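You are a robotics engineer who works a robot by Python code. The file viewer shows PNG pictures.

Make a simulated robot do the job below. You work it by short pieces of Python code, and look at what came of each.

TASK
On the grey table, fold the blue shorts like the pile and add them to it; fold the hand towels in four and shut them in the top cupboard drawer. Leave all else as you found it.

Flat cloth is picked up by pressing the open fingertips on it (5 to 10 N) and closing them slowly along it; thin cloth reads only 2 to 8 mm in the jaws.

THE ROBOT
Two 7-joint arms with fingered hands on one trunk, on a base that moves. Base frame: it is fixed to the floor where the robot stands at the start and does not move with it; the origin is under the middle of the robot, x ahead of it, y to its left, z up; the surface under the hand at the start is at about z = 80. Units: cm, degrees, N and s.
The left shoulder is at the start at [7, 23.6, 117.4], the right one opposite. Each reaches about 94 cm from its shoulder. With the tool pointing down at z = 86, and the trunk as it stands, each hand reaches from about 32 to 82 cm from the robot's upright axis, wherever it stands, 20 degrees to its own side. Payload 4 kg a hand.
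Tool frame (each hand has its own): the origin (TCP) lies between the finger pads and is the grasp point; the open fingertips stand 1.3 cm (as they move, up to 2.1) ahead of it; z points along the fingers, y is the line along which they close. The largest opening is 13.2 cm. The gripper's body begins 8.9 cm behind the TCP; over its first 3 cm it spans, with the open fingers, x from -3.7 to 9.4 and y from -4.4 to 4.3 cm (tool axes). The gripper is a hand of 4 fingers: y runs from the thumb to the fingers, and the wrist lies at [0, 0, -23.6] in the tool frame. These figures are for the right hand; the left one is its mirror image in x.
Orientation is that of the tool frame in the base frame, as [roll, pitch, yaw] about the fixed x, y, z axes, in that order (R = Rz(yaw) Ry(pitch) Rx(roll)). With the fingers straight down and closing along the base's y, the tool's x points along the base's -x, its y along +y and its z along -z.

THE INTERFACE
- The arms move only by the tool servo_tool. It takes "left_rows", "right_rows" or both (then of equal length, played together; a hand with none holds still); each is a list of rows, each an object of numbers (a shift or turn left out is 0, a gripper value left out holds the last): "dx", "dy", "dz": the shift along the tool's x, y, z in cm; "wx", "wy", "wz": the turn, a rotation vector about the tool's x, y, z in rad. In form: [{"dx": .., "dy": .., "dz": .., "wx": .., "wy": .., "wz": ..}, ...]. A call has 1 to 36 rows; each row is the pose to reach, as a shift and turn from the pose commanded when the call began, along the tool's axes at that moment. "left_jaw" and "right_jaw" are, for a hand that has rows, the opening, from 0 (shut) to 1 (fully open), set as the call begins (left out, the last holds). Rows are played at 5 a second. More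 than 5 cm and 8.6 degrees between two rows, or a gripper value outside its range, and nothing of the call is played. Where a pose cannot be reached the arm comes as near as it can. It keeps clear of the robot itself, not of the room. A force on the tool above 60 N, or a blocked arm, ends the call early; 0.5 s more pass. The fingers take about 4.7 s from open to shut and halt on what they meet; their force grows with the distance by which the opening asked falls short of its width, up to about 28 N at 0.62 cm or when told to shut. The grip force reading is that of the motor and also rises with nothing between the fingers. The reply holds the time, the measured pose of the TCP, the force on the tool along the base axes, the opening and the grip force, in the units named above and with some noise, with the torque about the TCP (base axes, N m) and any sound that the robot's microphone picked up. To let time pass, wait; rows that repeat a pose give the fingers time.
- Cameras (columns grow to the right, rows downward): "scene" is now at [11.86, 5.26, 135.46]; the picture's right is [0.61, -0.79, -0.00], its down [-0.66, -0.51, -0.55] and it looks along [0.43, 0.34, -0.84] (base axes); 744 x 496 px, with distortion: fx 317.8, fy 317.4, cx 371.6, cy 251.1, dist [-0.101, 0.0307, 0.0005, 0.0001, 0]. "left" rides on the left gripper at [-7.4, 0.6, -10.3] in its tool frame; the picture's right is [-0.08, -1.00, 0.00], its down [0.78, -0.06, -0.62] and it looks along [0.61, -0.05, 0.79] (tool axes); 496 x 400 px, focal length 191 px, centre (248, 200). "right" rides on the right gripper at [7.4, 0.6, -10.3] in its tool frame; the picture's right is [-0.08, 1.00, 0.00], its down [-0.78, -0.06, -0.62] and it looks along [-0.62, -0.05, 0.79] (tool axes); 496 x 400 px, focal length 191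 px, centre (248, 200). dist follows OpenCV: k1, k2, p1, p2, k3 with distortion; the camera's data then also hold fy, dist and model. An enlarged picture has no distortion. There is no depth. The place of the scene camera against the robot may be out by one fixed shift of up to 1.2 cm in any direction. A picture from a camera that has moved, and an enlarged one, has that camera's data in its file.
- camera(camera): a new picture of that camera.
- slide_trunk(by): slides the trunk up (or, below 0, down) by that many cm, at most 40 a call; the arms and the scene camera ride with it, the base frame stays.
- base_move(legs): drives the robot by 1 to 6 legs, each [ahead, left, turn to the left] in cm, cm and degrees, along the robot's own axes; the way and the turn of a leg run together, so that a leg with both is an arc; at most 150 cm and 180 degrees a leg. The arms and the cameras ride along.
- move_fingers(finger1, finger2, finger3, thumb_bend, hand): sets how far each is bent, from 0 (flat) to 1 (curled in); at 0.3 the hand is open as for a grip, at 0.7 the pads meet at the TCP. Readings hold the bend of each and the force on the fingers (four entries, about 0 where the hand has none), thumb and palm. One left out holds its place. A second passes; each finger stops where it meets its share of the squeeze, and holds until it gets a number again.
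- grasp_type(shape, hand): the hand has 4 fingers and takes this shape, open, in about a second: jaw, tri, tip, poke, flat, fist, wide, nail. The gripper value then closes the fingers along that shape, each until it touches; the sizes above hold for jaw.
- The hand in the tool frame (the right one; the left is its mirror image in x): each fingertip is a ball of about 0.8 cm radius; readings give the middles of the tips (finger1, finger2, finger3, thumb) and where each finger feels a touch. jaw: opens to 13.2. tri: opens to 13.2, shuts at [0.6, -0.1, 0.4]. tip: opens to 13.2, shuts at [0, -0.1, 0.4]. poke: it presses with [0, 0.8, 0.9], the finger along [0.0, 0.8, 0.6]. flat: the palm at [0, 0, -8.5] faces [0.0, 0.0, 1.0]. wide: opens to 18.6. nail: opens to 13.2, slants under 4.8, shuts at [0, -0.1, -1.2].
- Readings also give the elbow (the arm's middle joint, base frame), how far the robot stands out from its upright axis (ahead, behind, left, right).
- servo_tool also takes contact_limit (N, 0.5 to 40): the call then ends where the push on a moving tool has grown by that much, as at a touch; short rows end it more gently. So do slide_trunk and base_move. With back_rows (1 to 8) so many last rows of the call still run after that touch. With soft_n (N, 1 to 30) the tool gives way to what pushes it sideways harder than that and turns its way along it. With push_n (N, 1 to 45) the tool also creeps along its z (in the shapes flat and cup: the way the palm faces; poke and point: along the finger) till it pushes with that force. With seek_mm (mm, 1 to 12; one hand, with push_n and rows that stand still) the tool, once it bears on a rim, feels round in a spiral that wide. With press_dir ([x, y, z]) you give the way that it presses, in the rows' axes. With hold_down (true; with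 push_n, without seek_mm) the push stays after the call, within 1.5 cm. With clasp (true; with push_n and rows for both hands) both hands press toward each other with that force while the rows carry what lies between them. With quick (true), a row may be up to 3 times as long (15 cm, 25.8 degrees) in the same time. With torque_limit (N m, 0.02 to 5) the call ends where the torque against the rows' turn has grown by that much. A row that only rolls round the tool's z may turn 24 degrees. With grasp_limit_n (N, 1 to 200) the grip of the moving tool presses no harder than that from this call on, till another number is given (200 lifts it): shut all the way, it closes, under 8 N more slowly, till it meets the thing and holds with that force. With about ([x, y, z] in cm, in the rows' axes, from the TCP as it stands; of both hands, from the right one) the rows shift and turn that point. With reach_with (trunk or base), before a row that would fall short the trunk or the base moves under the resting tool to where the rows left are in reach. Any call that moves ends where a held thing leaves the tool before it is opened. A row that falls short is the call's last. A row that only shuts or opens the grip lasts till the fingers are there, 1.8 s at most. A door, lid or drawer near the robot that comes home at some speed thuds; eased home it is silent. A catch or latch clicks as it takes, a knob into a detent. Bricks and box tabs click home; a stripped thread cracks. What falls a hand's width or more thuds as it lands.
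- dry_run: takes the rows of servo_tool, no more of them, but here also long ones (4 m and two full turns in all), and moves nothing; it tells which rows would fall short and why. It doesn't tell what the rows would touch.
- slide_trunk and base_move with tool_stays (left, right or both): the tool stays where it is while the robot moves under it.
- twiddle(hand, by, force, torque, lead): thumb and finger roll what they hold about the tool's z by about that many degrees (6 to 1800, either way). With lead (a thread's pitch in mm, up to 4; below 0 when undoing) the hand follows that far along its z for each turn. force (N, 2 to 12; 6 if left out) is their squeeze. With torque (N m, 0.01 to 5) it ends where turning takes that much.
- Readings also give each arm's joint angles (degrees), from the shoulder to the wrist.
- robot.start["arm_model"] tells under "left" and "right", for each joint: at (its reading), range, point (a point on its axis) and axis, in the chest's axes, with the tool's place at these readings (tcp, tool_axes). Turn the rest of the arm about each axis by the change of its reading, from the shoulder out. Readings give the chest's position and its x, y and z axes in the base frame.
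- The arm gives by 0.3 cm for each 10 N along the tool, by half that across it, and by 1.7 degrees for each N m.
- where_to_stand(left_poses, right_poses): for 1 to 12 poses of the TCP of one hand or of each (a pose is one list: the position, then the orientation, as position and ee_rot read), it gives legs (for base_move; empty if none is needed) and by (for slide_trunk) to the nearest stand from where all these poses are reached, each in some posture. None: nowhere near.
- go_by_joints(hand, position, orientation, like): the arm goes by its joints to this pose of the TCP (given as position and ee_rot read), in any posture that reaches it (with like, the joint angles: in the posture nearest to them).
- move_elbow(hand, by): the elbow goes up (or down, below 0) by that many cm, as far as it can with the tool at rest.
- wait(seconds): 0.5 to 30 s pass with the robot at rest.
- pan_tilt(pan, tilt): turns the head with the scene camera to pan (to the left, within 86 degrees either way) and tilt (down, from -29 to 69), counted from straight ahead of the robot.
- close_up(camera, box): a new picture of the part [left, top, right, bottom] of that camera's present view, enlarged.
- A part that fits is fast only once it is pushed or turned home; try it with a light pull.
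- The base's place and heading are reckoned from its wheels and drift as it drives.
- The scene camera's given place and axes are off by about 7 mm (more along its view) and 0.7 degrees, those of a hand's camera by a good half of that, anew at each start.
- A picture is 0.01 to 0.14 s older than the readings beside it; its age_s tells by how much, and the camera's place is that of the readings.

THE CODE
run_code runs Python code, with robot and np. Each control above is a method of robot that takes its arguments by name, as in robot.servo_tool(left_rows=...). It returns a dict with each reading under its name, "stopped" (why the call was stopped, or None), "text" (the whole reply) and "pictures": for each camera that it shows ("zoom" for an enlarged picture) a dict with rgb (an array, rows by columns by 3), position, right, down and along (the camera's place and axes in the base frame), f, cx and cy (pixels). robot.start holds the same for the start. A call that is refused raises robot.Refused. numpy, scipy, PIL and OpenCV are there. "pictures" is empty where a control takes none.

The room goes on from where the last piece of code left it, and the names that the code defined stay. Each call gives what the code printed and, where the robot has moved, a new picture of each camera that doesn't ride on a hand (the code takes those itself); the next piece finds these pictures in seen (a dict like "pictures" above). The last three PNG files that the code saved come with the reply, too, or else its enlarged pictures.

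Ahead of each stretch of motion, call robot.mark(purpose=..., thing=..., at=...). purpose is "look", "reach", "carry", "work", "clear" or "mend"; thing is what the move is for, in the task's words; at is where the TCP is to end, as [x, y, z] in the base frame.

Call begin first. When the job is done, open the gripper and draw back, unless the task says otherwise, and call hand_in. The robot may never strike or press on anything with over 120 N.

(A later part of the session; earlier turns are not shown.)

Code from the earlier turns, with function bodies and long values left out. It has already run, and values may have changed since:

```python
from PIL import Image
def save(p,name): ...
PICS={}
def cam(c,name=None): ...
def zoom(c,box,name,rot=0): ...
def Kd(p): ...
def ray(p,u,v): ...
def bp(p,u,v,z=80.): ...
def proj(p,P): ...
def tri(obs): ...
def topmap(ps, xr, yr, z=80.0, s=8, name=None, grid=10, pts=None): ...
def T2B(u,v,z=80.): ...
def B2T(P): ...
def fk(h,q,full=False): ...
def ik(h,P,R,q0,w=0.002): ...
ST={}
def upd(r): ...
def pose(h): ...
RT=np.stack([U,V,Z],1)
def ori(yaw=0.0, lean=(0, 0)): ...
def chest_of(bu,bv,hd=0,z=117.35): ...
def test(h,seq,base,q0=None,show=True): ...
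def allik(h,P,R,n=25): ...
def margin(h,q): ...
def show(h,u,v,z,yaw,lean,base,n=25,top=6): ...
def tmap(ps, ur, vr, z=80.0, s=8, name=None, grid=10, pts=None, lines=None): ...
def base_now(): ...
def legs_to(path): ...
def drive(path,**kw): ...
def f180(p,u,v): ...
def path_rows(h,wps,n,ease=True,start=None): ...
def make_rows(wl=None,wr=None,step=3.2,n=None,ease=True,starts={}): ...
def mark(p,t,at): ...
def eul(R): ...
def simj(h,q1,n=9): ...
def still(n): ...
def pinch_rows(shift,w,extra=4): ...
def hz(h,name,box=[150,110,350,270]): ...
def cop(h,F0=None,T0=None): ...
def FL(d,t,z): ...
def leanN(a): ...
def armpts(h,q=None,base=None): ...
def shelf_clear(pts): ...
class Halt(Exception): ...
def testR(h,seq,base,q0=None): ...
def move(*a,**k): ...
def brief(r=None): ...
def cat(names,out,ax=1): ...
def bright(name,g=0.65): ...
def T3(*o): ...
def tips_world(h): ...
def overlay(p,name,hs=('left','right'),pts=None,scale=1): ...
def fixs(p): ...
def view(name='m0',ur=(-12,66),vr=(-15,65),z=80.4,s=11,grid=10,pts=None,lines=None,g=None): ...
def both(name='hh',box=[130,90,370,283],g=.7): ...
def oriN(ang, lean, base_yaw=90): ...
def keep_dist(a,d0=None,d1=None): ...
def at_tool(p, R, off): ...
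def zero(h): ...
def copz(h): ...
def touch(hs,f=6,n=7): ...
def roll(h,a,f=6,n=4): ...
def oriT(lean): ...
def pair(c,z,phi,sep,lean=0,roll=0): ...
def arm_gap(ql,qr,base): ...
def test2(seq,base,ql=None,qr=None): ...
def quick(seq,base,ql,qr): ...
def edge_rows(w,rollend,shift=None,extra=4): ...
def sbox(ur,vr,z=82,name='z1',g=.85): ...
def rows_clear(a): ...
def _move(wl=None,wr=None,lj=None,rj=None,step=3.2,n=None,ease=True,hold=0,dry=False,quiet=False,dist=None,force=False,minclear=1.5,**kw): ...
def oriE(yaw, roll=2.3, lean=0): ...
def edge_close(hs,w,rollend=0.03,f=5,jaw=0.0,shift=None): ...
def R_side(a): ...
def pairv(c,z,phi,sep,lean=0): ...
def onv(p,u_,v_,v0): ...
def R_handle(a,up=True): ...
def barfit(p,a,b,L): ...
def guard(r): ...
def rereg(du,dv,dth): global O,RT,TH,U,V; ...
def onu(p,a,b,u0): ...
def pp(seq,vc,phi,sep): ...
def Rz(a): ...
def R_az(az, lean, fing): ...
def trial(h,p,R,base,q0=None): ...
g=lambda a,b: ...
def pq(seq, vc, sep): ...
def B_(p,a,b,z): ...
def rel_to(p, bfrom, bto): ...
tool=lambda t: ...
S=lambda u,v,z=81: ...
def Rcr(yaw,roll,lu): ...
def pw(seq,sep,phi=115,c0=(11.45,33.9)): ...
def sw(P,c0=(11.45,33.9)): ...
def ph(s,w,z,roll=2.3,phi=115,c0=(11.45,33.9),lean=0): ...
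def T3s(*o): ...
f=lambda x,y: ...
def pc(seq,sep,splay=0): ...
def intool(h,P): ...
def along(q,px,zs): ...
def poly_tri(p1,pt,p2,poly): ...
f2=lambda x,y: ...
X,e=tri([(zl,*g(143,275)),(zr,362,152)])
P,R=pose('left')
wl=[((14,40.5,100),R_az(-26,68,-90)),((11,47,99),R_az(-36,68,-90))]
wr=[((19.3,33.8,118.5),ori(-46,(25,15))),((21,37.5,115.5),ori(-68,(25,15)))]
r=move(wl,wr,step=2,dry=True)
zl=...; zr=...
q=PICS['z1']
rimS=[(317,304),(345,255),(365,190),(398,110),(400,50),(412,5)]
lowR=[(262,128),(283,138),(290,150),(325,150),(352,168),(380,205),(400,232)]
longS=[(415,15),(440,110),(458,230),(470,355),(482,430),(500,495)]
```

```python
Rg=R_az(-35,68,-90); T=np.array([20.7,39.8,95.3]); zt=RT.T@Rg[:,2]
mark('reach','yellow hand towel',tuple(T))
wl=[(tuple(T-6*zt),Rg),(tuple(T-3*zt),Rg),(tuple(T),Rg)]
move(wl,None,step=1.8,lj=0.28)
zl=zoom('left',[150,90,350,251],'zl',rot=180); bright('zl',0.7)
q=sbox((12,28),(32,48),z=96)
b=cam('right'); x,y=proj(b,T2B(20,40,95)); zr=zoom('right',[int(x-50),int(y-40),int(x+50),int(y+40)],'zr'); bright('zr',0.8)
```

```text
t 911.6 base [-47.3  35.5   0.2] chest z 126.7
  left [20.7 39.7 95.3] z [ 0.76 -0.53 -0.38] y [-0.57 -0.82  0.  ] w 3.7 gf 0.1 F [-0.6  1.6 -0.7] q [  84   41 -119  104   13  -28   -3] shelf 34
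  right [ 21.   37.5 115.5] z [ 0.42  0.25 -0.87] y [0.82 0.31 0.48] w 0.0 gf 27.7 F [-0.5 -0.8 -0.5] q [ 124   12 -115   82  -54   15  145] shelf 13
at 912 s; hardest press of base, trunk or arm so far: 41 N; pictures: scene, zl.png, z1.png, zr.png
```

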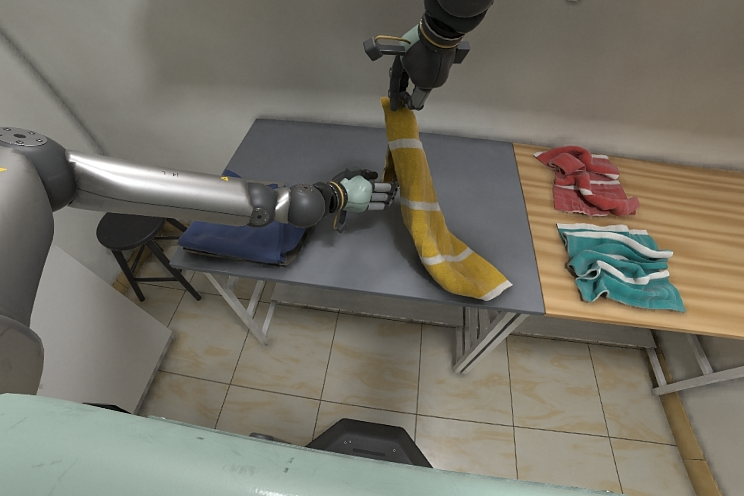

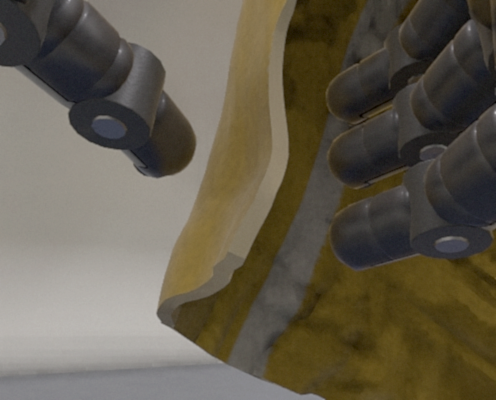

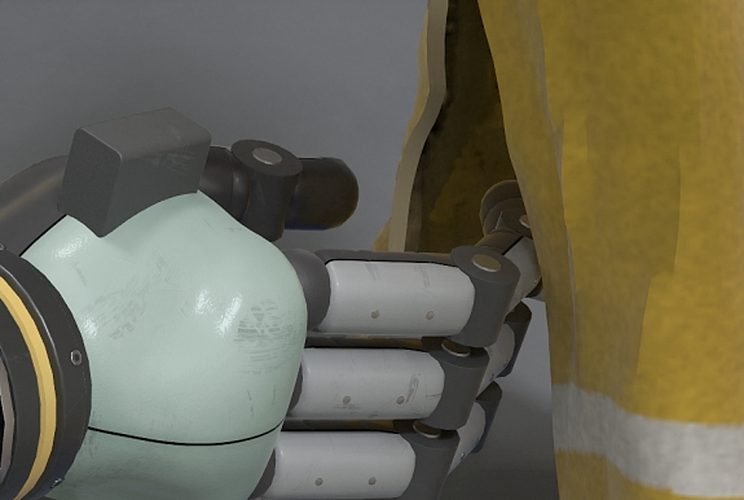

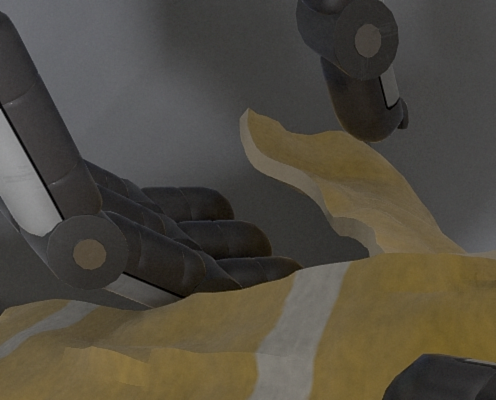

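```python
r=guard(upd(robot.servo_tool(left_rows=still(7),left_jaw=0.0))); brief(r); print(ST['left_fingertips'])
mark('work','yellow hand towel',(6,35.5,129.5))
Rs=ori(90,(52,0))
wl=[((18,42,100),R_az(-50,66,-90)),((14,45,108),R_az(-65,55,-90)),((9,46,119),ori(90,(40,-25))),((6,45.7,129.5),Rs)]
wr=[((19,35,119),ori(-30,(28,15))),((15,31,122),ori(15,(35,15))),((10,28,126),ori(58,(44,10))),((6,25.3,129.5),Rs)]
r=move(wl,wr,step=3,dry=True)
if 'fall short' not in r['text']:
    move(wl,wr,step=3)
    both()
```

```text
t 915.6 base [-47.3  35.5   0.2] chest z 126.7
  left [20.6 39.8 95.3] z [ 0.76 -0.53 -0.38] y [-0.57 -0.82 -0.  ] w 0.0 gf 28.0 F [-0.5  1.3  0.5] q [  84   41 -119  104   13  -28   -3] shelf 34
  right [ 21.   37.6 115.4] z [ 0.42  0.25 -0.87] y [0.82 0.31 0.48] w 0.0 gf 28.0 F [-0.6 -0.4 -1.5] q [ 124   12 -115   82  -54   15  145] shelf 13
[[-2.31, -0.85, -0.15], [0.04, 0.95, 0.66], [2.3, -0.67, 0.12], [-0.05, -0.64, 0.31]]
dry 34 shelf 12.5 ['every row is in reach']
t 922.8 base [-47.3  35.5   0.2] chest z 126.7
  left [  5.9  45.5 129.5] z [ 0.79 -0.01 -0.62] y [-0.62  0.01 -0.79] w 0.0 gf 28.3 F [-1.4 -4.6 -1.5] q [ 155   28 -110  129  -72    0    9] shelf 22
  right [  5.9  25.4 129.7] z [ 0.79 -0.   -0.61] y [-0.61  0.   -0.79] w 0.0 gf 28.2 F [-0.1  5.1  0.9] q [ 157   27 -112  128  -70    0   10] shelf 22
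at 925 s; hardest press of base, trunk or arm so far: 41 N; pictures: scene, hh.png
```

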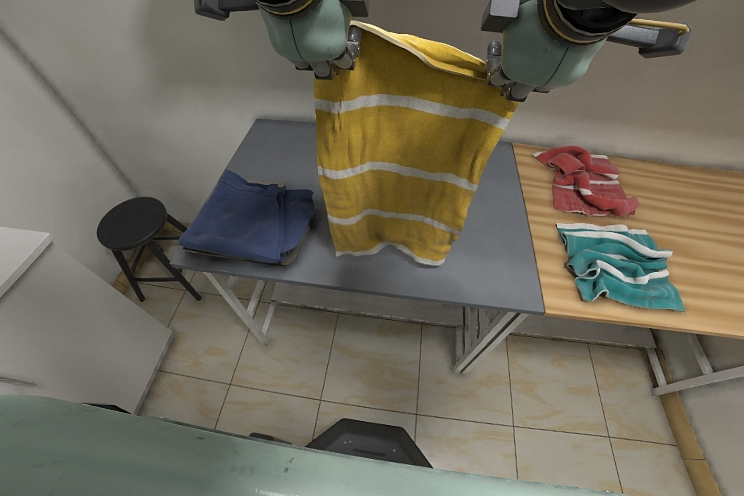

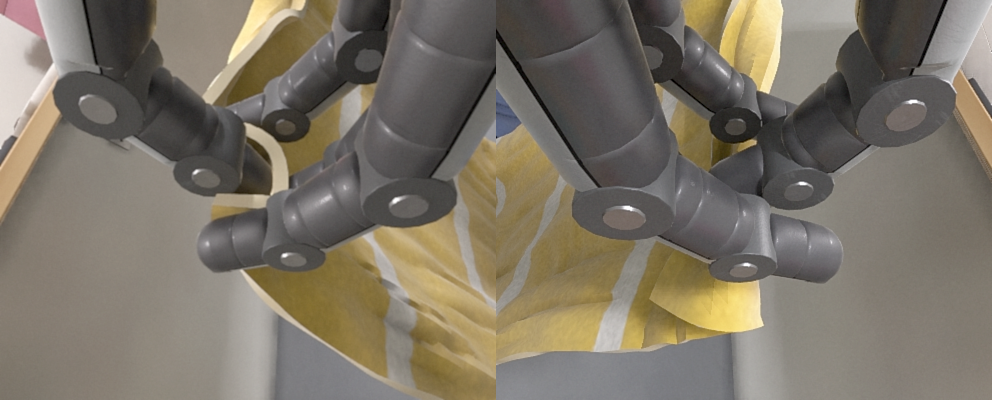

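```python
q=fixs(zoom('scene',[300,0,530,275],'z1')); PICS['z1']=q
a=cam('left','l0'); b=cam('right','r0')
Image.fromarray(np.hstack([a['rgb'],b['rgb']])).resize((1488,600)).save('lr.png'); bright('lr',0.8)
s=fixs(cam('scene'))
for nm,px in [('Lb',(336,255)),('Rb',(443,263)),('L3',(329,219)),('R3',(461,231)),('L2',(319,170)),('R2',(477,188)),('L1',(316,104)),('R1',(508,124))]:
    print(nm,onu(s,*px,7.5))
```

```text
Lb [ 7.5 49.1 82.4]
Rb [ 7.5 24.1 84.3]
L3 [ 7.5 49.5 95.5]
R3 [ 7.5 22.8 96.2]
L2 [  7.5  50.  108.4]
R2 [  7.5  22.9 107.9]
L1 [  7.5  48.9 120.7]
R1 [  7.5  21.9 120.3]
at 928 s; hardest press of base, trunk or arm so far: 41 N; pictures: l0.png, r0.png, lr.png
```

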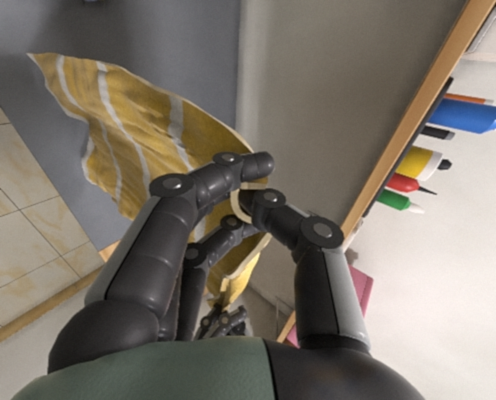

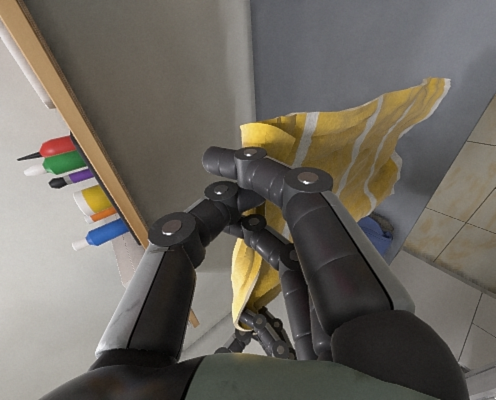

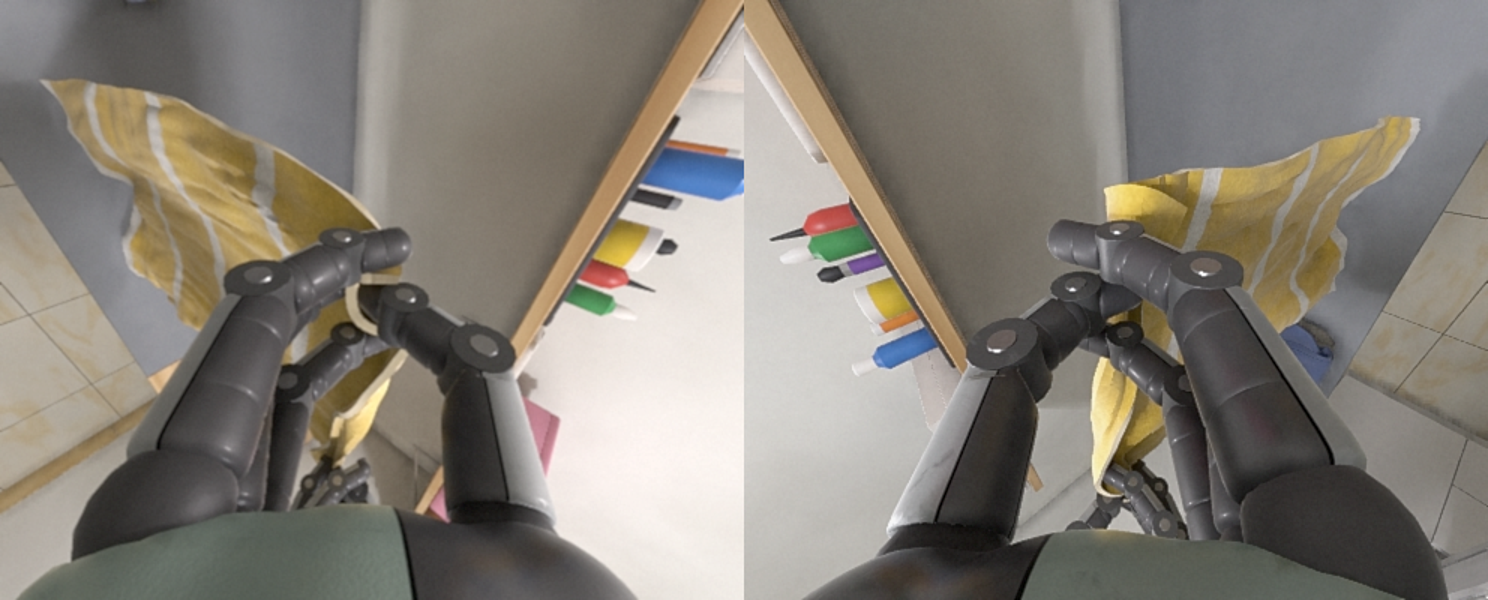

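```python
mark('work','yellow hand towel',(32.3,35.5,102.3))
S1=[(-1,130,47,0,0),(-6.5,129,42,0,0),(-7.5,124,32,0,0),(-7,118,24,0,0),(4,114,32,0,0),(16,111.5,42,0,0),(26.5,112.3,46,0,0),(32.3,102.3,38,0,0)]
W=pq(S1,35.5,19.6)
r=move(**W,step=2.6,dry=True)
if 'fall short' not in r['text']:
    move(**W,step=2.6)
    view('m0',ur=(-6,42),vr=(12,60),z=80.4,s=15,grid=5)
```

```text
dry 29 shelf 11.7 ['every row is in reach']
t 934.5 base [-47.3  35.5   0.2] chest z 126.7
  left [ 32.4  45.5 102.2] z [ 0.62  0.   -0.78] y [-0.78 -0.   -0.62] w 0.0 gf 28.0 F [-1.5 -2.8 -1.4] q [ 108   13 -123   71  -49   -8  -28] shelf 13
  right [ 32.2  25.6 102.1] z [ 0.61 -0.   -0.79] y [-0.79 -0.   -0.61] w 0.0 gf 27.8 F [-0.   3.   0.7] q [ 108   13 -122   71  -50   -8  -29] shelf 12
at 936 s; hardest press of base, trunk or arm so far: 41 N; pictures: scene, m0.png
```

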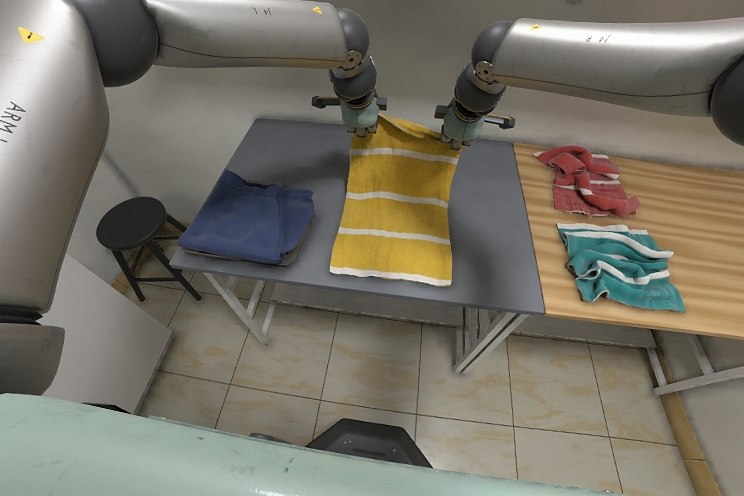

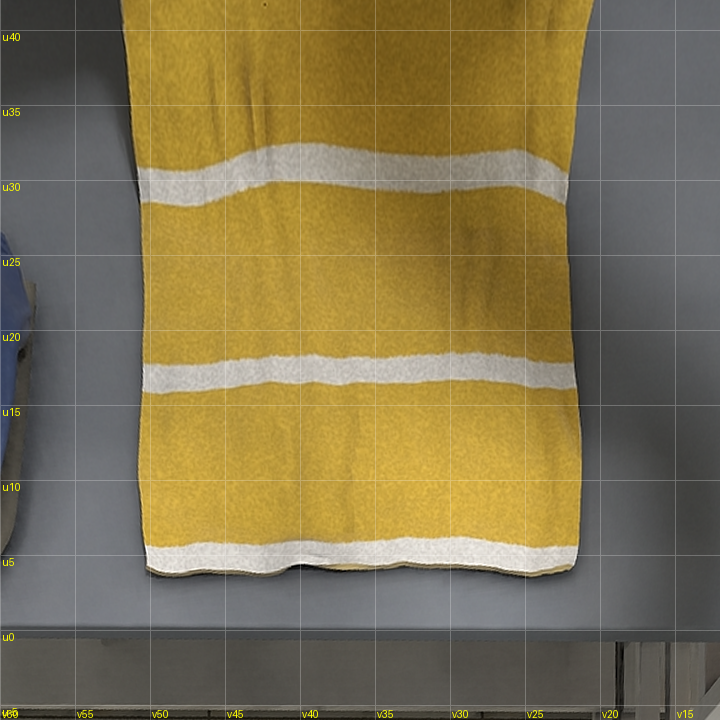

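```python
mark('work','yellow hand towel',(8.1,35.5,83.7))
W=pq([(20,93.4,36,0,0),(8.1,83.7,35,0,0)],35.5,19.6)
move(**W,step=2.2)
view('m0',ur=(-6,42),vr=(12,60),z=80.8,s=15,grid=5); both()
```

```text
t 940.7 base [-47.3  35.5   0.2] chest z 126.6
  left [ 8.  45.2 83.9] z [ 0.58  0.   -0.82] y [-0.82 -0.01 -0.58] w 0.0 gf 28.4 F [-1.   0.2 -0.6] q [  94   20 -126  111  -54  -44   -3] shelf 31
  right [ 8.2 25.7 83.7] z [ 0.58  0.   -0.82] y [-0.82  0.   -0.58] w 0.0 gf 27.6 F [-0.4  0.1  0.4] q [  93   21 -125  111  -54  -44   -5] shelf 32
at 941 s; hardest press of base, trunk or arm so far: 41 N; pictures: scene, m0.png, hh.png
```

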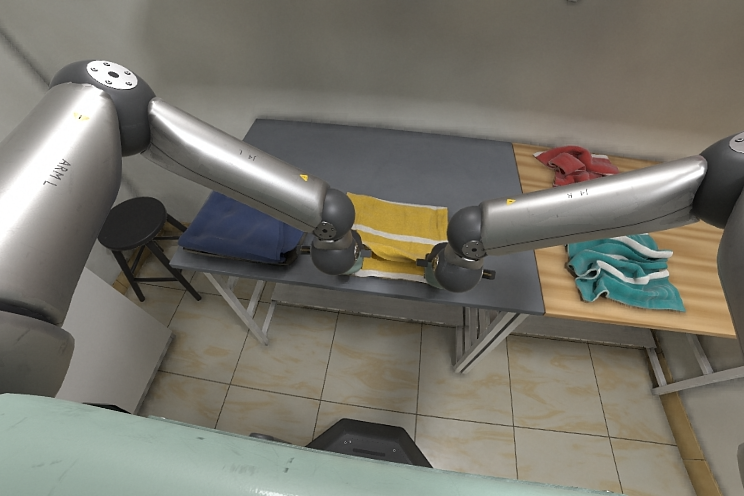

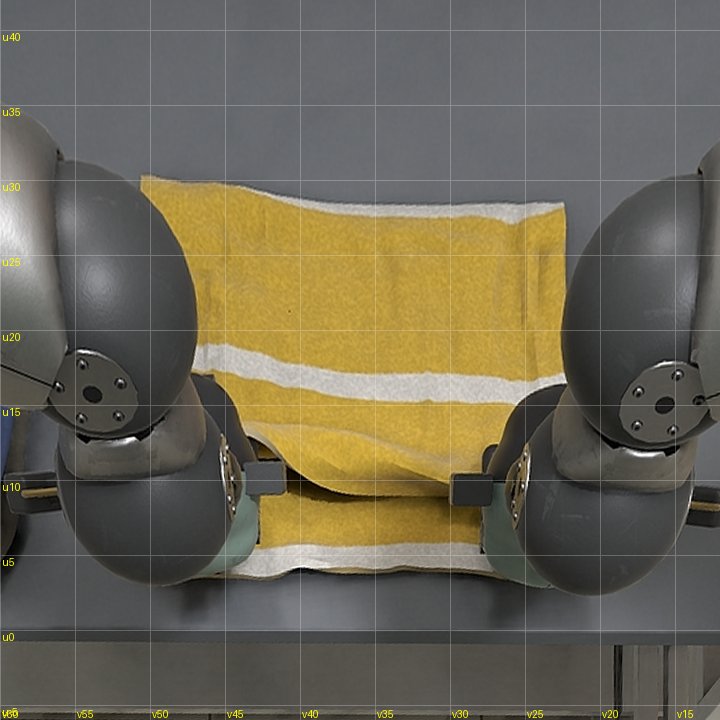

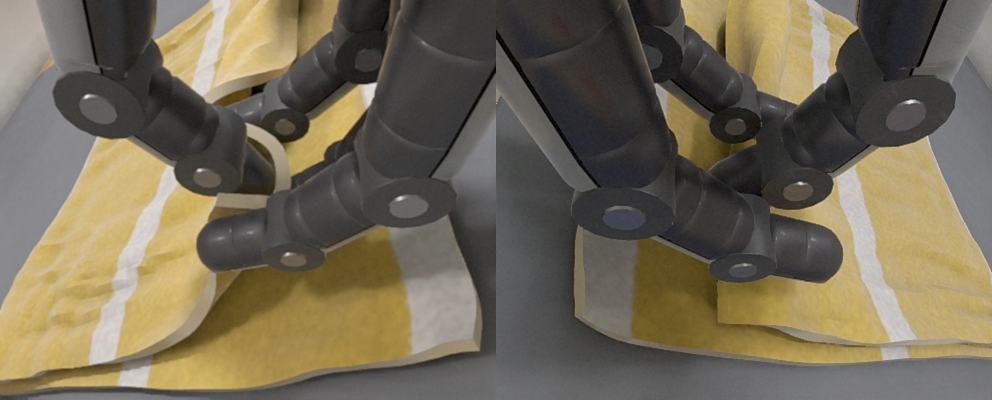

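```python
Rl=ori(90,(35,0))
move([((5.9,45.3,83.6),Rl)],[((7.2,25.5,83.6),Rl)],step=1.0,quiet=True)
mark('clear','yellow hand towel',(-3,35.5,90))
r=upd(robot.servo_tool(left_rows=still(3),right_rows=still(3),left_jaw=0.3,right_jaw=0.3))
wl=[((1.5,45.3,84.6),Rl),((-3,45.5,86),Rl),((-3,47,95),ori(100,(20,0)))]
wr=[((2.5,25.5,84.6),Rl),((-2,25.3,86),Rl),((-1,22,95),ori(100,(20,0)))]
move(wl,wr,step=2.0)
view('m0',ur=(-6,42),vr=(12,60),z=80.8,s=15,grid=5)
a=cam('left','l0'); b=cam('right','r0')
Image.fromarray(np.hstack([np.rot90(a['rgb'],2),np.rot90(b['rgb'],2)])).resize((1488,600)).save('lr.png'); bright('lr',0.8)
```

```text
t 947.6 base [-47.3  35.5   0.2] chest z 126.7
  left [-3.1 47.  95. ] z [ 0.35  0.   -0.94] y [-0.92 -0.17 -0.34] w 4.09 gf 0.1 F [-1.2  0.5 -0.8] q [ 109   27 -115  134  -72  -18   24] shelf 34
  right [-1. 22. 95.] z [ 0.34  0.   -0.94] y [-0.93 -0.18 -0.33] w 3.86 gf 0.1 F [-0.4 -0.6  0.1] q [ 111   31 -118  131  -68  -17   -3] shelf 35
at 948 s; hardest press of base, trunk or arm so far: 41 N; pictures: scene, l0.png, r0.png, lr.png
```

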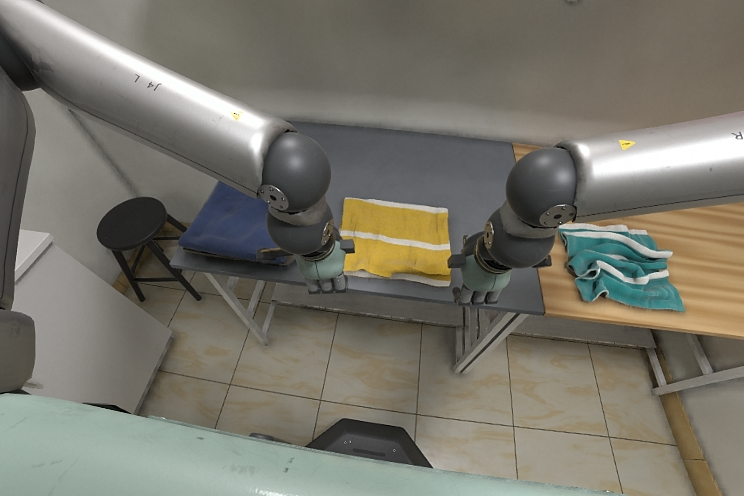

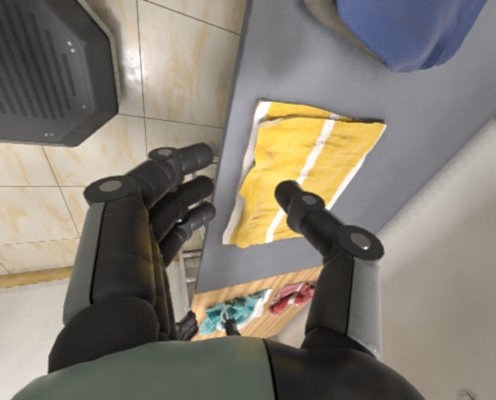

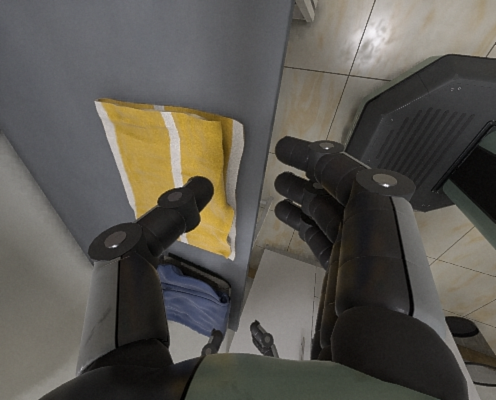

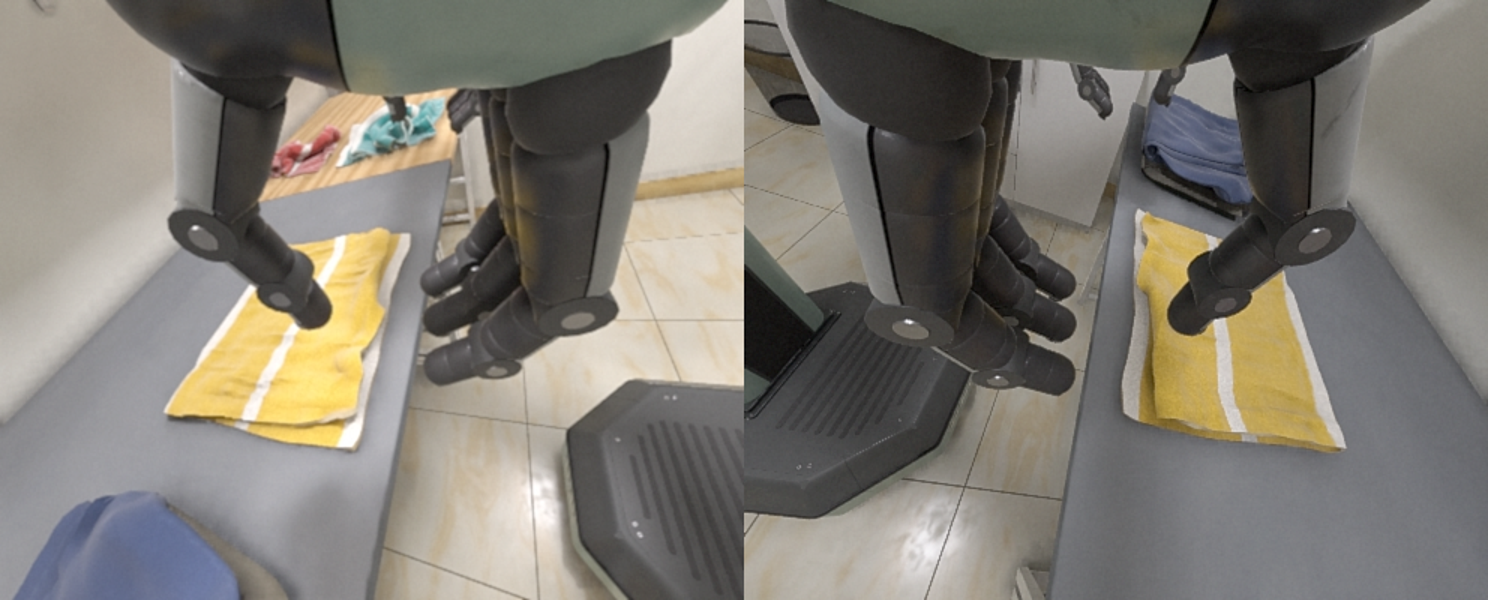

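```python
view('m0',ur=(-6,42),vr=(12,60),z=80.8,s=15,grid=5)
zr=zoom('right',[90,85,260,270],'zr',rot=180); bright('zr',0.9)
Image.open('m0.png').save('m1.png')
```

```text
at 948 s; hardest press of base, trunk or arm so far: 41 N; pictures: m0.png, zr.png, m1.png
```

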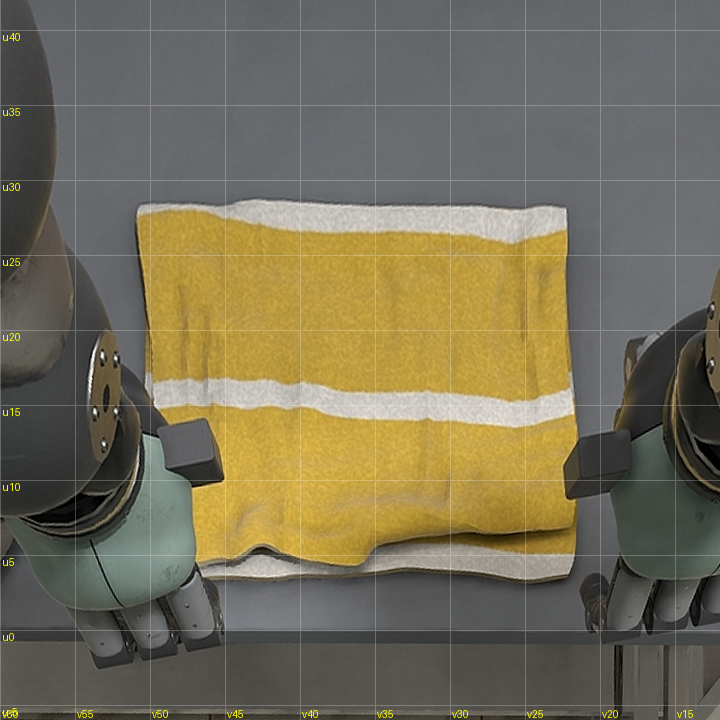

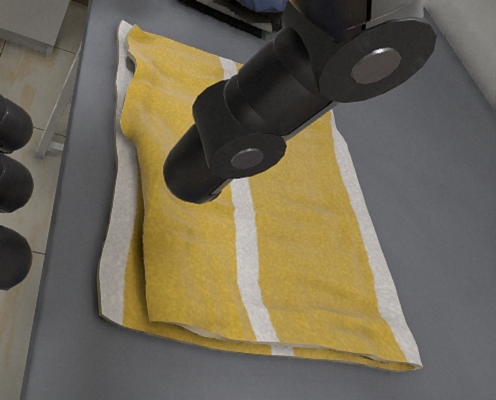

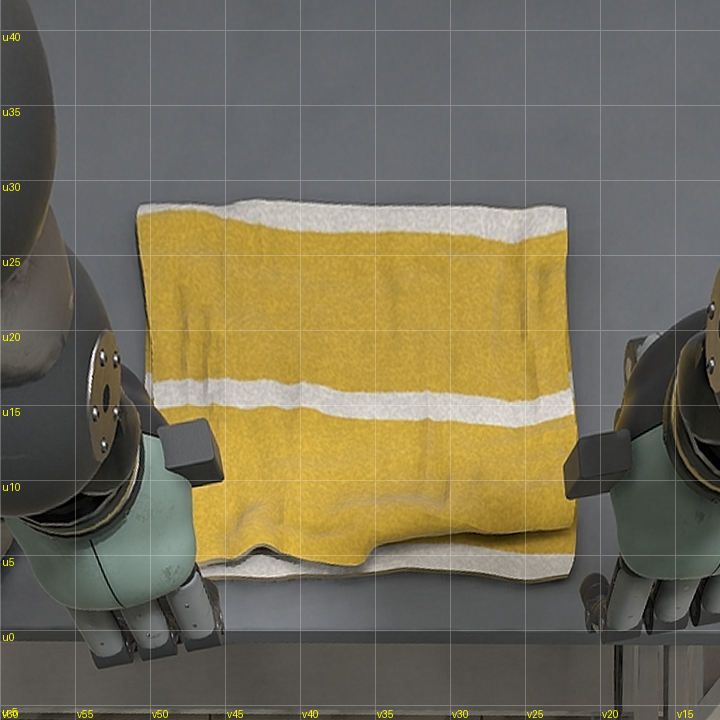

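```python
mark('reach','yellow hand towel',(16.6,36,86))
drive([(-36.5,21,25)])
def mid(u1,u2,v,z,roll=2.3):
    return [((u1,v,z),oriE(180,roll))],[((u2,v,z),oriE(180,roll))]
view('m0',ur=(-6,42),vr=(12,60),z=80.8,s=15,grid=5)
wl=[((4,43,93),ori(150,(8,0)))]+mid(9,24.2,36,87)[0]; wr=[((19,31,93),ori(150,(8,0)))]+mid(9,24.2,36,87)[1]
r=move(wl,wr,step=3,dry=True)
```

```text
t 949.9 base [-36.4  21.5  25. ] chest z 126.7
  left [-1.6 50.2 94.9] z [ 0.31  0.15 -0.94] y [-0.76 -0.55 -0.34] w 4.09 gf 0.1 F [-1.1  0.1 -0.7] q [ 109   27 -115  134  -72  -18   24] shelf 35
  right [10.8 28.3 95. ] z [ 0.31  0.14 -0.94] y [-0.76 -0.55 -0.34] w 3.86 gf 0.0 F [ 0.2 -0.8  0.1] q [ 111   31 -118  132  -68  -17   -3] shelf 11
dry 13 shelf 9.8 ['every row is in reach']
at 950 s; hardest press of base, trunk or arm so far: 41 N; pictures: scene, m0.png
```

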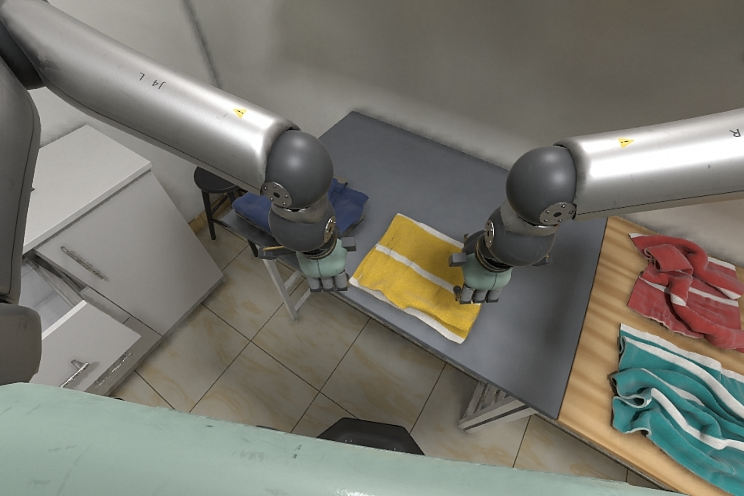

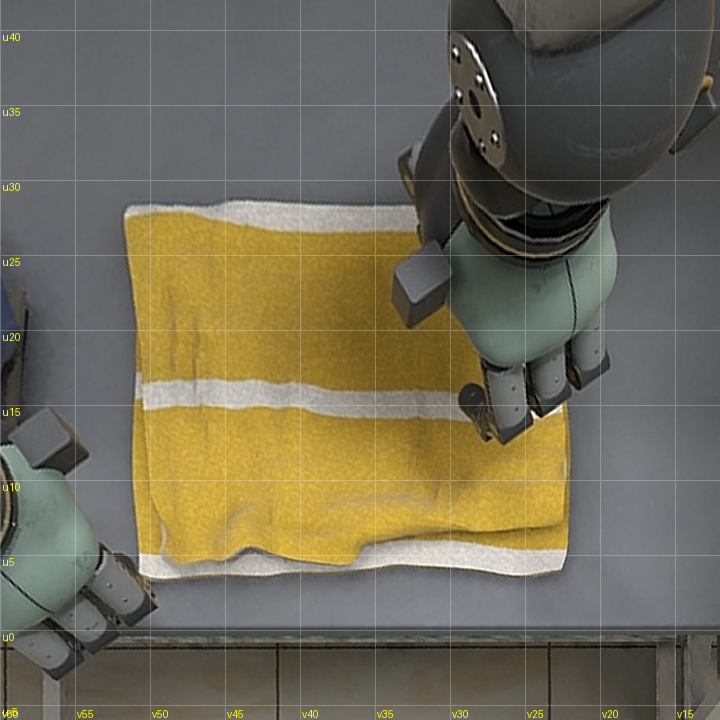

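```python
wl=[((4,43,93),ori(150,(8,0))),((9,36.6,86.5),oriE(180,2.0))]; wr=[((19,31.5,93),ori(150,(8,0))),((24.2,37.0,86.5),oriE(180,2.0))]
move(wl,wr,step=3,lj=0.56,rj=0.56)
a=cam('left','l0'); b=cam('right','r0')
Image.fromarray(np.hstack([a['rgb'],b['rgb']])).resize((1488,600),Image.LANCZOS).save('lr.png'); bright('lr',0.8)
def hmap(p,name,ur,vr,z=80.7,s=14): tmap([p],ur,vr,z=z,s=s,name=name,grid=5)
hmap(a,'ml',(-1,33),(17,56)); hmap(b,'mr',(-1,33),(17,56))
Image.fromarray(np.hstack([np.array(Image.open('ml.png').convert('RGB')),np.array(Image.open('mr.png').convert('RGB'))])).save('mm.png')
```

```text
t 953.6 base [-36.4  21.5  25.1] chest z 126.7
  left [ 9.  36.6 86.7] z [ 0.    0.03 -1.  ] y [-0.   -1.   -0.03] w 7.26 gf 0.1 F [-0.6 -0.1 -0.9] q [  95   -1 -112   87  -69    5   63] shelf 22
  right [24.2 37.1 86.5] z [ 0.    0.03 -1.  ] y [-0.   -1.   -0.03] w 7.42 gf 0.1 F [ 0.1 -0.9  0.2] q [  99   14 -126   74  -58   17  -92] shelf 11
at 954 s; hardest press of base, trunk or arm so far: 41 N; pictures: scene, ml.png, mr.png, mm.png
```

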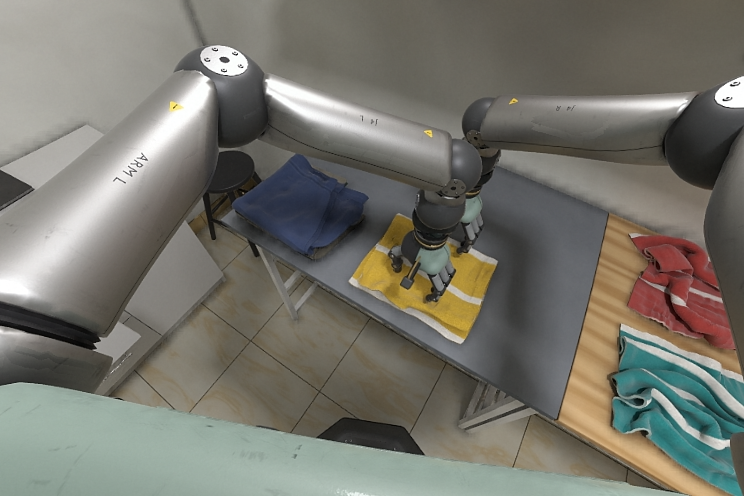

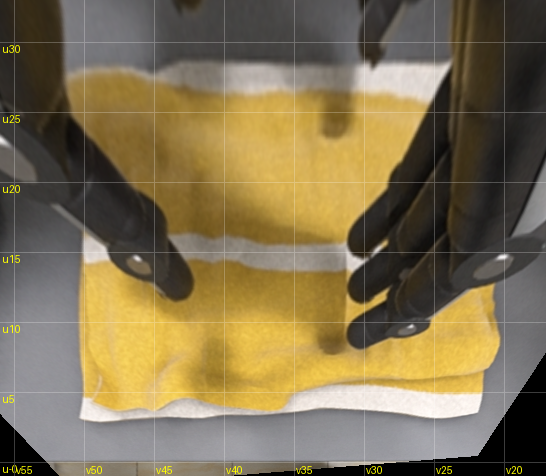

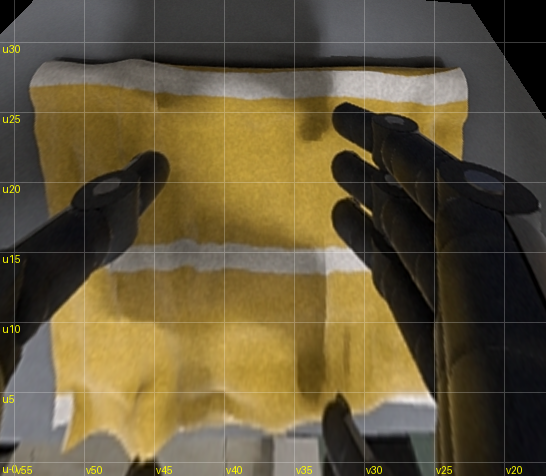

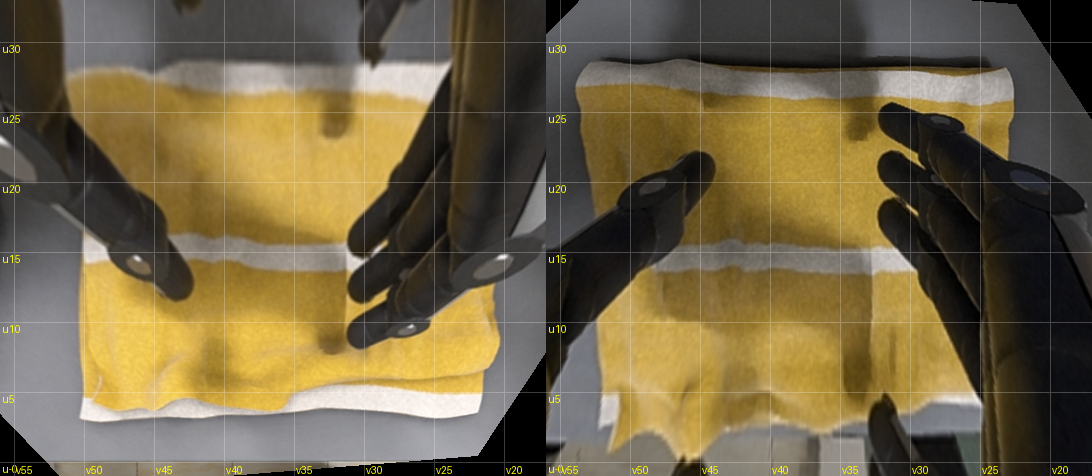

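```python
mark('reach','yellow hand towel',(16.6,36.6,81.8))
move([((9,36.0,82.6),oriE(180,1.6))],[((24.2,37.2,82.6),oriE(180,1.6))],step=1.6,quiet=True)
touch(['left','right'],8,7)
print([k for k in ST if 'finger' in k or 'thumb' in k or 'touch' in k]); 
for k in ST:
    if ('touch' in k or 'finger' in k and 'force' in k): print(k,ST[k])
```

```text
t 957.3 base [-36.4  21.5  25.1] chest z 126.8
  left [ 9.1 36.1 82.4] z [-0.    0.02 -1.  ] y [ 0.01 -1.   -0.02] w 7.39 gf 0.0 F [0.7 0.8 7.9] q [  90   -3 -115   82  -66    3   61] shelf 24
  right [24.2 37.2 81.9] z [ 0.    0.02 -1.  ] y [ 0.   -1.   -0.02] w 7.42 gf 0.0 F [-1.5 -1.   7.7] q [  94   11 -127   68  -55   16  -94] shelf 13
left cop (array([ 0.4, -1.5, -6.5]), array([-31.,  -9.,  -1.]), np.float64(-1.5), np.float64(5.1)) [[-2.28, 4.52, 0.51], [-0.06, 4.51, 0.63], [2.27, 4.53, 0.68], [0.09, -4.61, 0.42]]
right cop (array([-1.4,  0.1, -7.5]), array([-26.,  -1.,  12.]), np.float64(0.1), np.float64(3.5)) [[2.26, 4.61, 0.51], [-0.07, 4.46, 0.43], [-2.29, 4.46, 0.44], [0.02, -4.67, 0.36]]
['left_finger forces', 'left_fingertips', 'right_finger forces', 'right_fingertips', 'right_touch', 'left_touch']
left_finger forces [0.1, 0.1, 0.0, 0.1, 0.0, 0.0]
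right_finger forces [0.0, 0.0, 0.1, 0.1, 0.0, 0.1]
right_touch [None, None, None, [0.06, -3.08, 1.45]]
left_touch [[-2.78, 3.01, 1.4], None, None, None]
at 957 s; hardest press of base, trunk or arm so far: 41 N; pictures: scene
```

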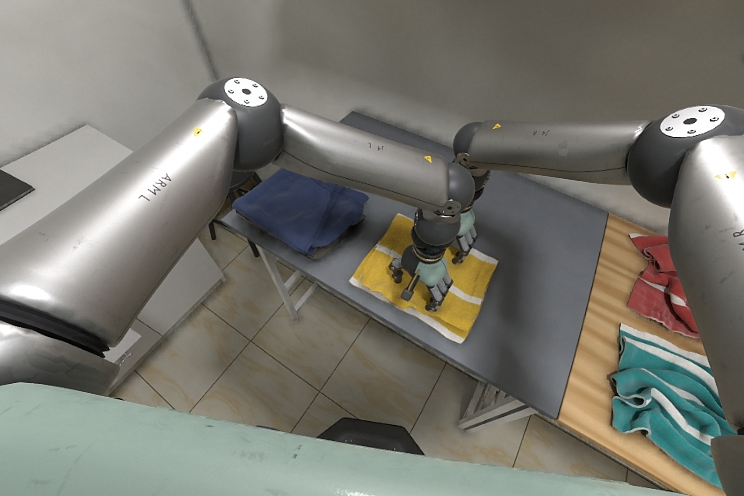

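```python
def rollrows(a,n=5): return [dict(wx=a*min(1,(i+1)/2)) for i in range(n)]
r=guard(upd(robot.servo_tool(left_rows=rollrows(-0.05),right_rows=rollrows(-0.016),push_n=8))); brief(r)
for h in('left','right'): print(h,copz(h),ST[h+'_touch'])
```

```text
t 958.8 base [-36.4  21.5  25.1] chest z 126.8
  left [ 9.  36.1 82.2] z [-0.01 -0.03 -1.  ] y [ 0.   -1.    0.03] w 7.42 gf 0.1 F [1.2 0.2 7.1] q [  89   -1 -114   83  -65    3   60] shelf 24
  right [24.2 37.3 81.9] z [ 0.01  0.01 -1.  ] y [-0.   -1.   -0.01] w 7.49 gf 0.1 F [-0.8 -1.6  7.7] q [  94   10 -128   67  -56   16  -93] shelf 13
left (array([ 0.9, -0.6, -5.7]), array([-20.,  -7.,  -4.]), np.float64(-1.4), np.float64(3.6)) [[-2.78, 3.01, 1.4], None, None, None]
right (array([-0.7,  0.8, -7.5]), array([-27.,   5.,   4.]), np.float64(0.8), np.float64(3.4)) [None, None, None, [0.06, -3.08, 1.45]]
at 959 s; hardest press of base, trunk or arm so far: 41 N; pictures: scene
```

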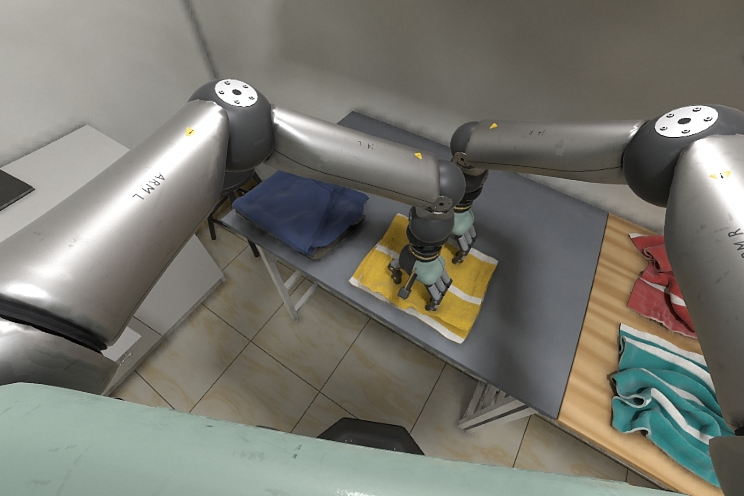

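```python
r=guard(upd(robot.servo_tool(left_rows=rollrows(-0.03,4),right_rows=rollrows(-0.025,4),push_n=8))); brief(r)
for h in('left','right'): print(h,copz(h),ST[h+'_fingertips'])
both()
```

```text
t 960.1 base [-36.4  21.5  25.1] chest z 126.8
  left [ 9.  36.1 82.1] z [-0.   -0.05 -1.  ] y [ 0.01 -1.    0.05] w 7.33 gf 0.1 F [-0.  -0.3  7.7] q [  89    0 -114   84  -64    3   59] shelf 24
  right [24.2 37.3 81.8] z [ 0.   -0.01 -1.  ] y [-0.   -1.    0.01] w 7.29 gf 0.1 F [-0.4 -0.7  7.2] q [  94    8 -128   65  -57   18  -94] shelf 13
left (array([-0.3,  0.1, -6.3]), array([ 6., -7.,  6.]), np.float64(-1.0), np.float64(-0.9)) [[-2.33, 4.52, 0.49], [-0.05, 4.53, 0.5], [2.31, 4.52, 0.55], [0.02, -4.61, 0.32]]
right (array([-0.3,  0.1, -7. ]), array([-17.,   4.,   5.]), np.float64(0.7), np.float64(2.4)) [[2.3, 4.44, 0.46], [0.0, 4.44, 0.59], [-2.29, 4.46, 0.44], [-0.04, -4.7, 0.29]]
at 960 s; hardest press of base, trunk or arm so far: 41 N; pictures: scene, hh.png
```

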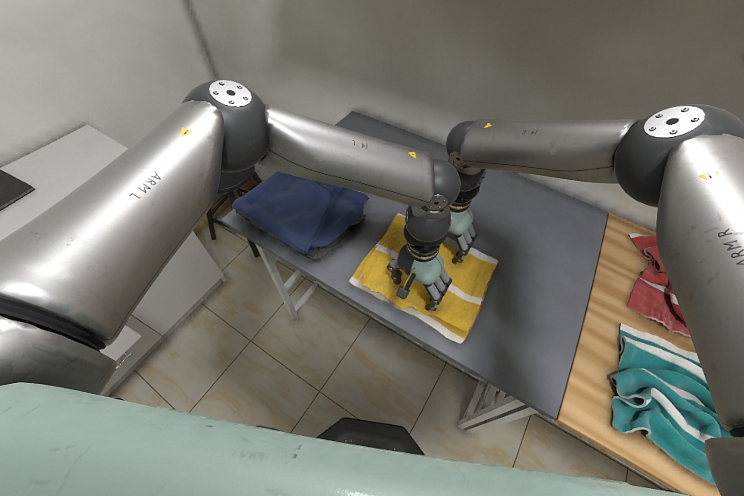

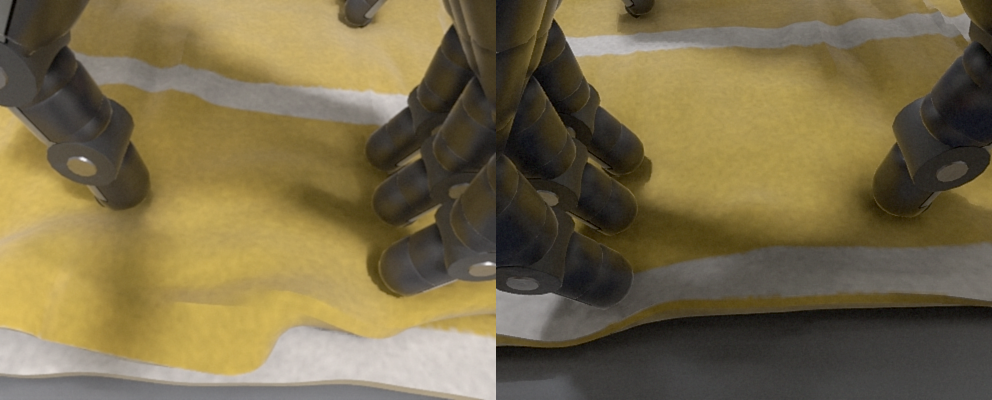

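```python
mark('work','yellow hand towel',(16.6,36.6,82))
def sched(a,b,n=17): return [dict(wx=float(np.interp(i,[0,1,7,13],[0,a*0.4,a,b]))) for i in range(n)]
r=guard(upd(robot.servo_tool(left_rows=sched(-0.025,-0.01),right_rows=sched(-0.02,-0.005),left_jaw=0.0,right_jaw=0.0,push_n=7))); brief(r)
for h in('left','right'): print(h,ST[h+'_fingertips'])
both(); view('m0',ur=(-6,42),vr=(12,60),z=80.8,s=15,grid=5)
```

```text
t 968.5 base [-36.4  21.5  25.1] chest z 126.8
  left [ 9.  36.1 81.9] z [ 0.   -0.06 -1.  ] y [ 0.   -1.    0.06] w 1.68 gf 28.1 F [0.7 1.6 6.7] q [  89    0 -114   84  -63    3   59] shelf 24
  right [24.1 37.2 81.9] z [-0.   -0.02 -1.  ] y [-0.   -1.    0.02] w 0.59 gf 27.8 F [-2.7 -4.7  7.7] q [  94    8 -128   65  -58   18  -94] shelf 13
left [[-2.32, 1.11, 0.07], [0.0, -0.29, 0.3], [2.31, -0.99, 0.07], [0.01, -2.3, 0.1]]
right [[2.29, -0.21, 0.39], [-0.02, 0.41, 0.57], [-2.25, -0.03, 0.35], [0.02, -1.59, 0.06]]
at 969 s; hardest press of base, trunk or arm so far: 41 N; pictures: scene, hh.png, m0.png
```

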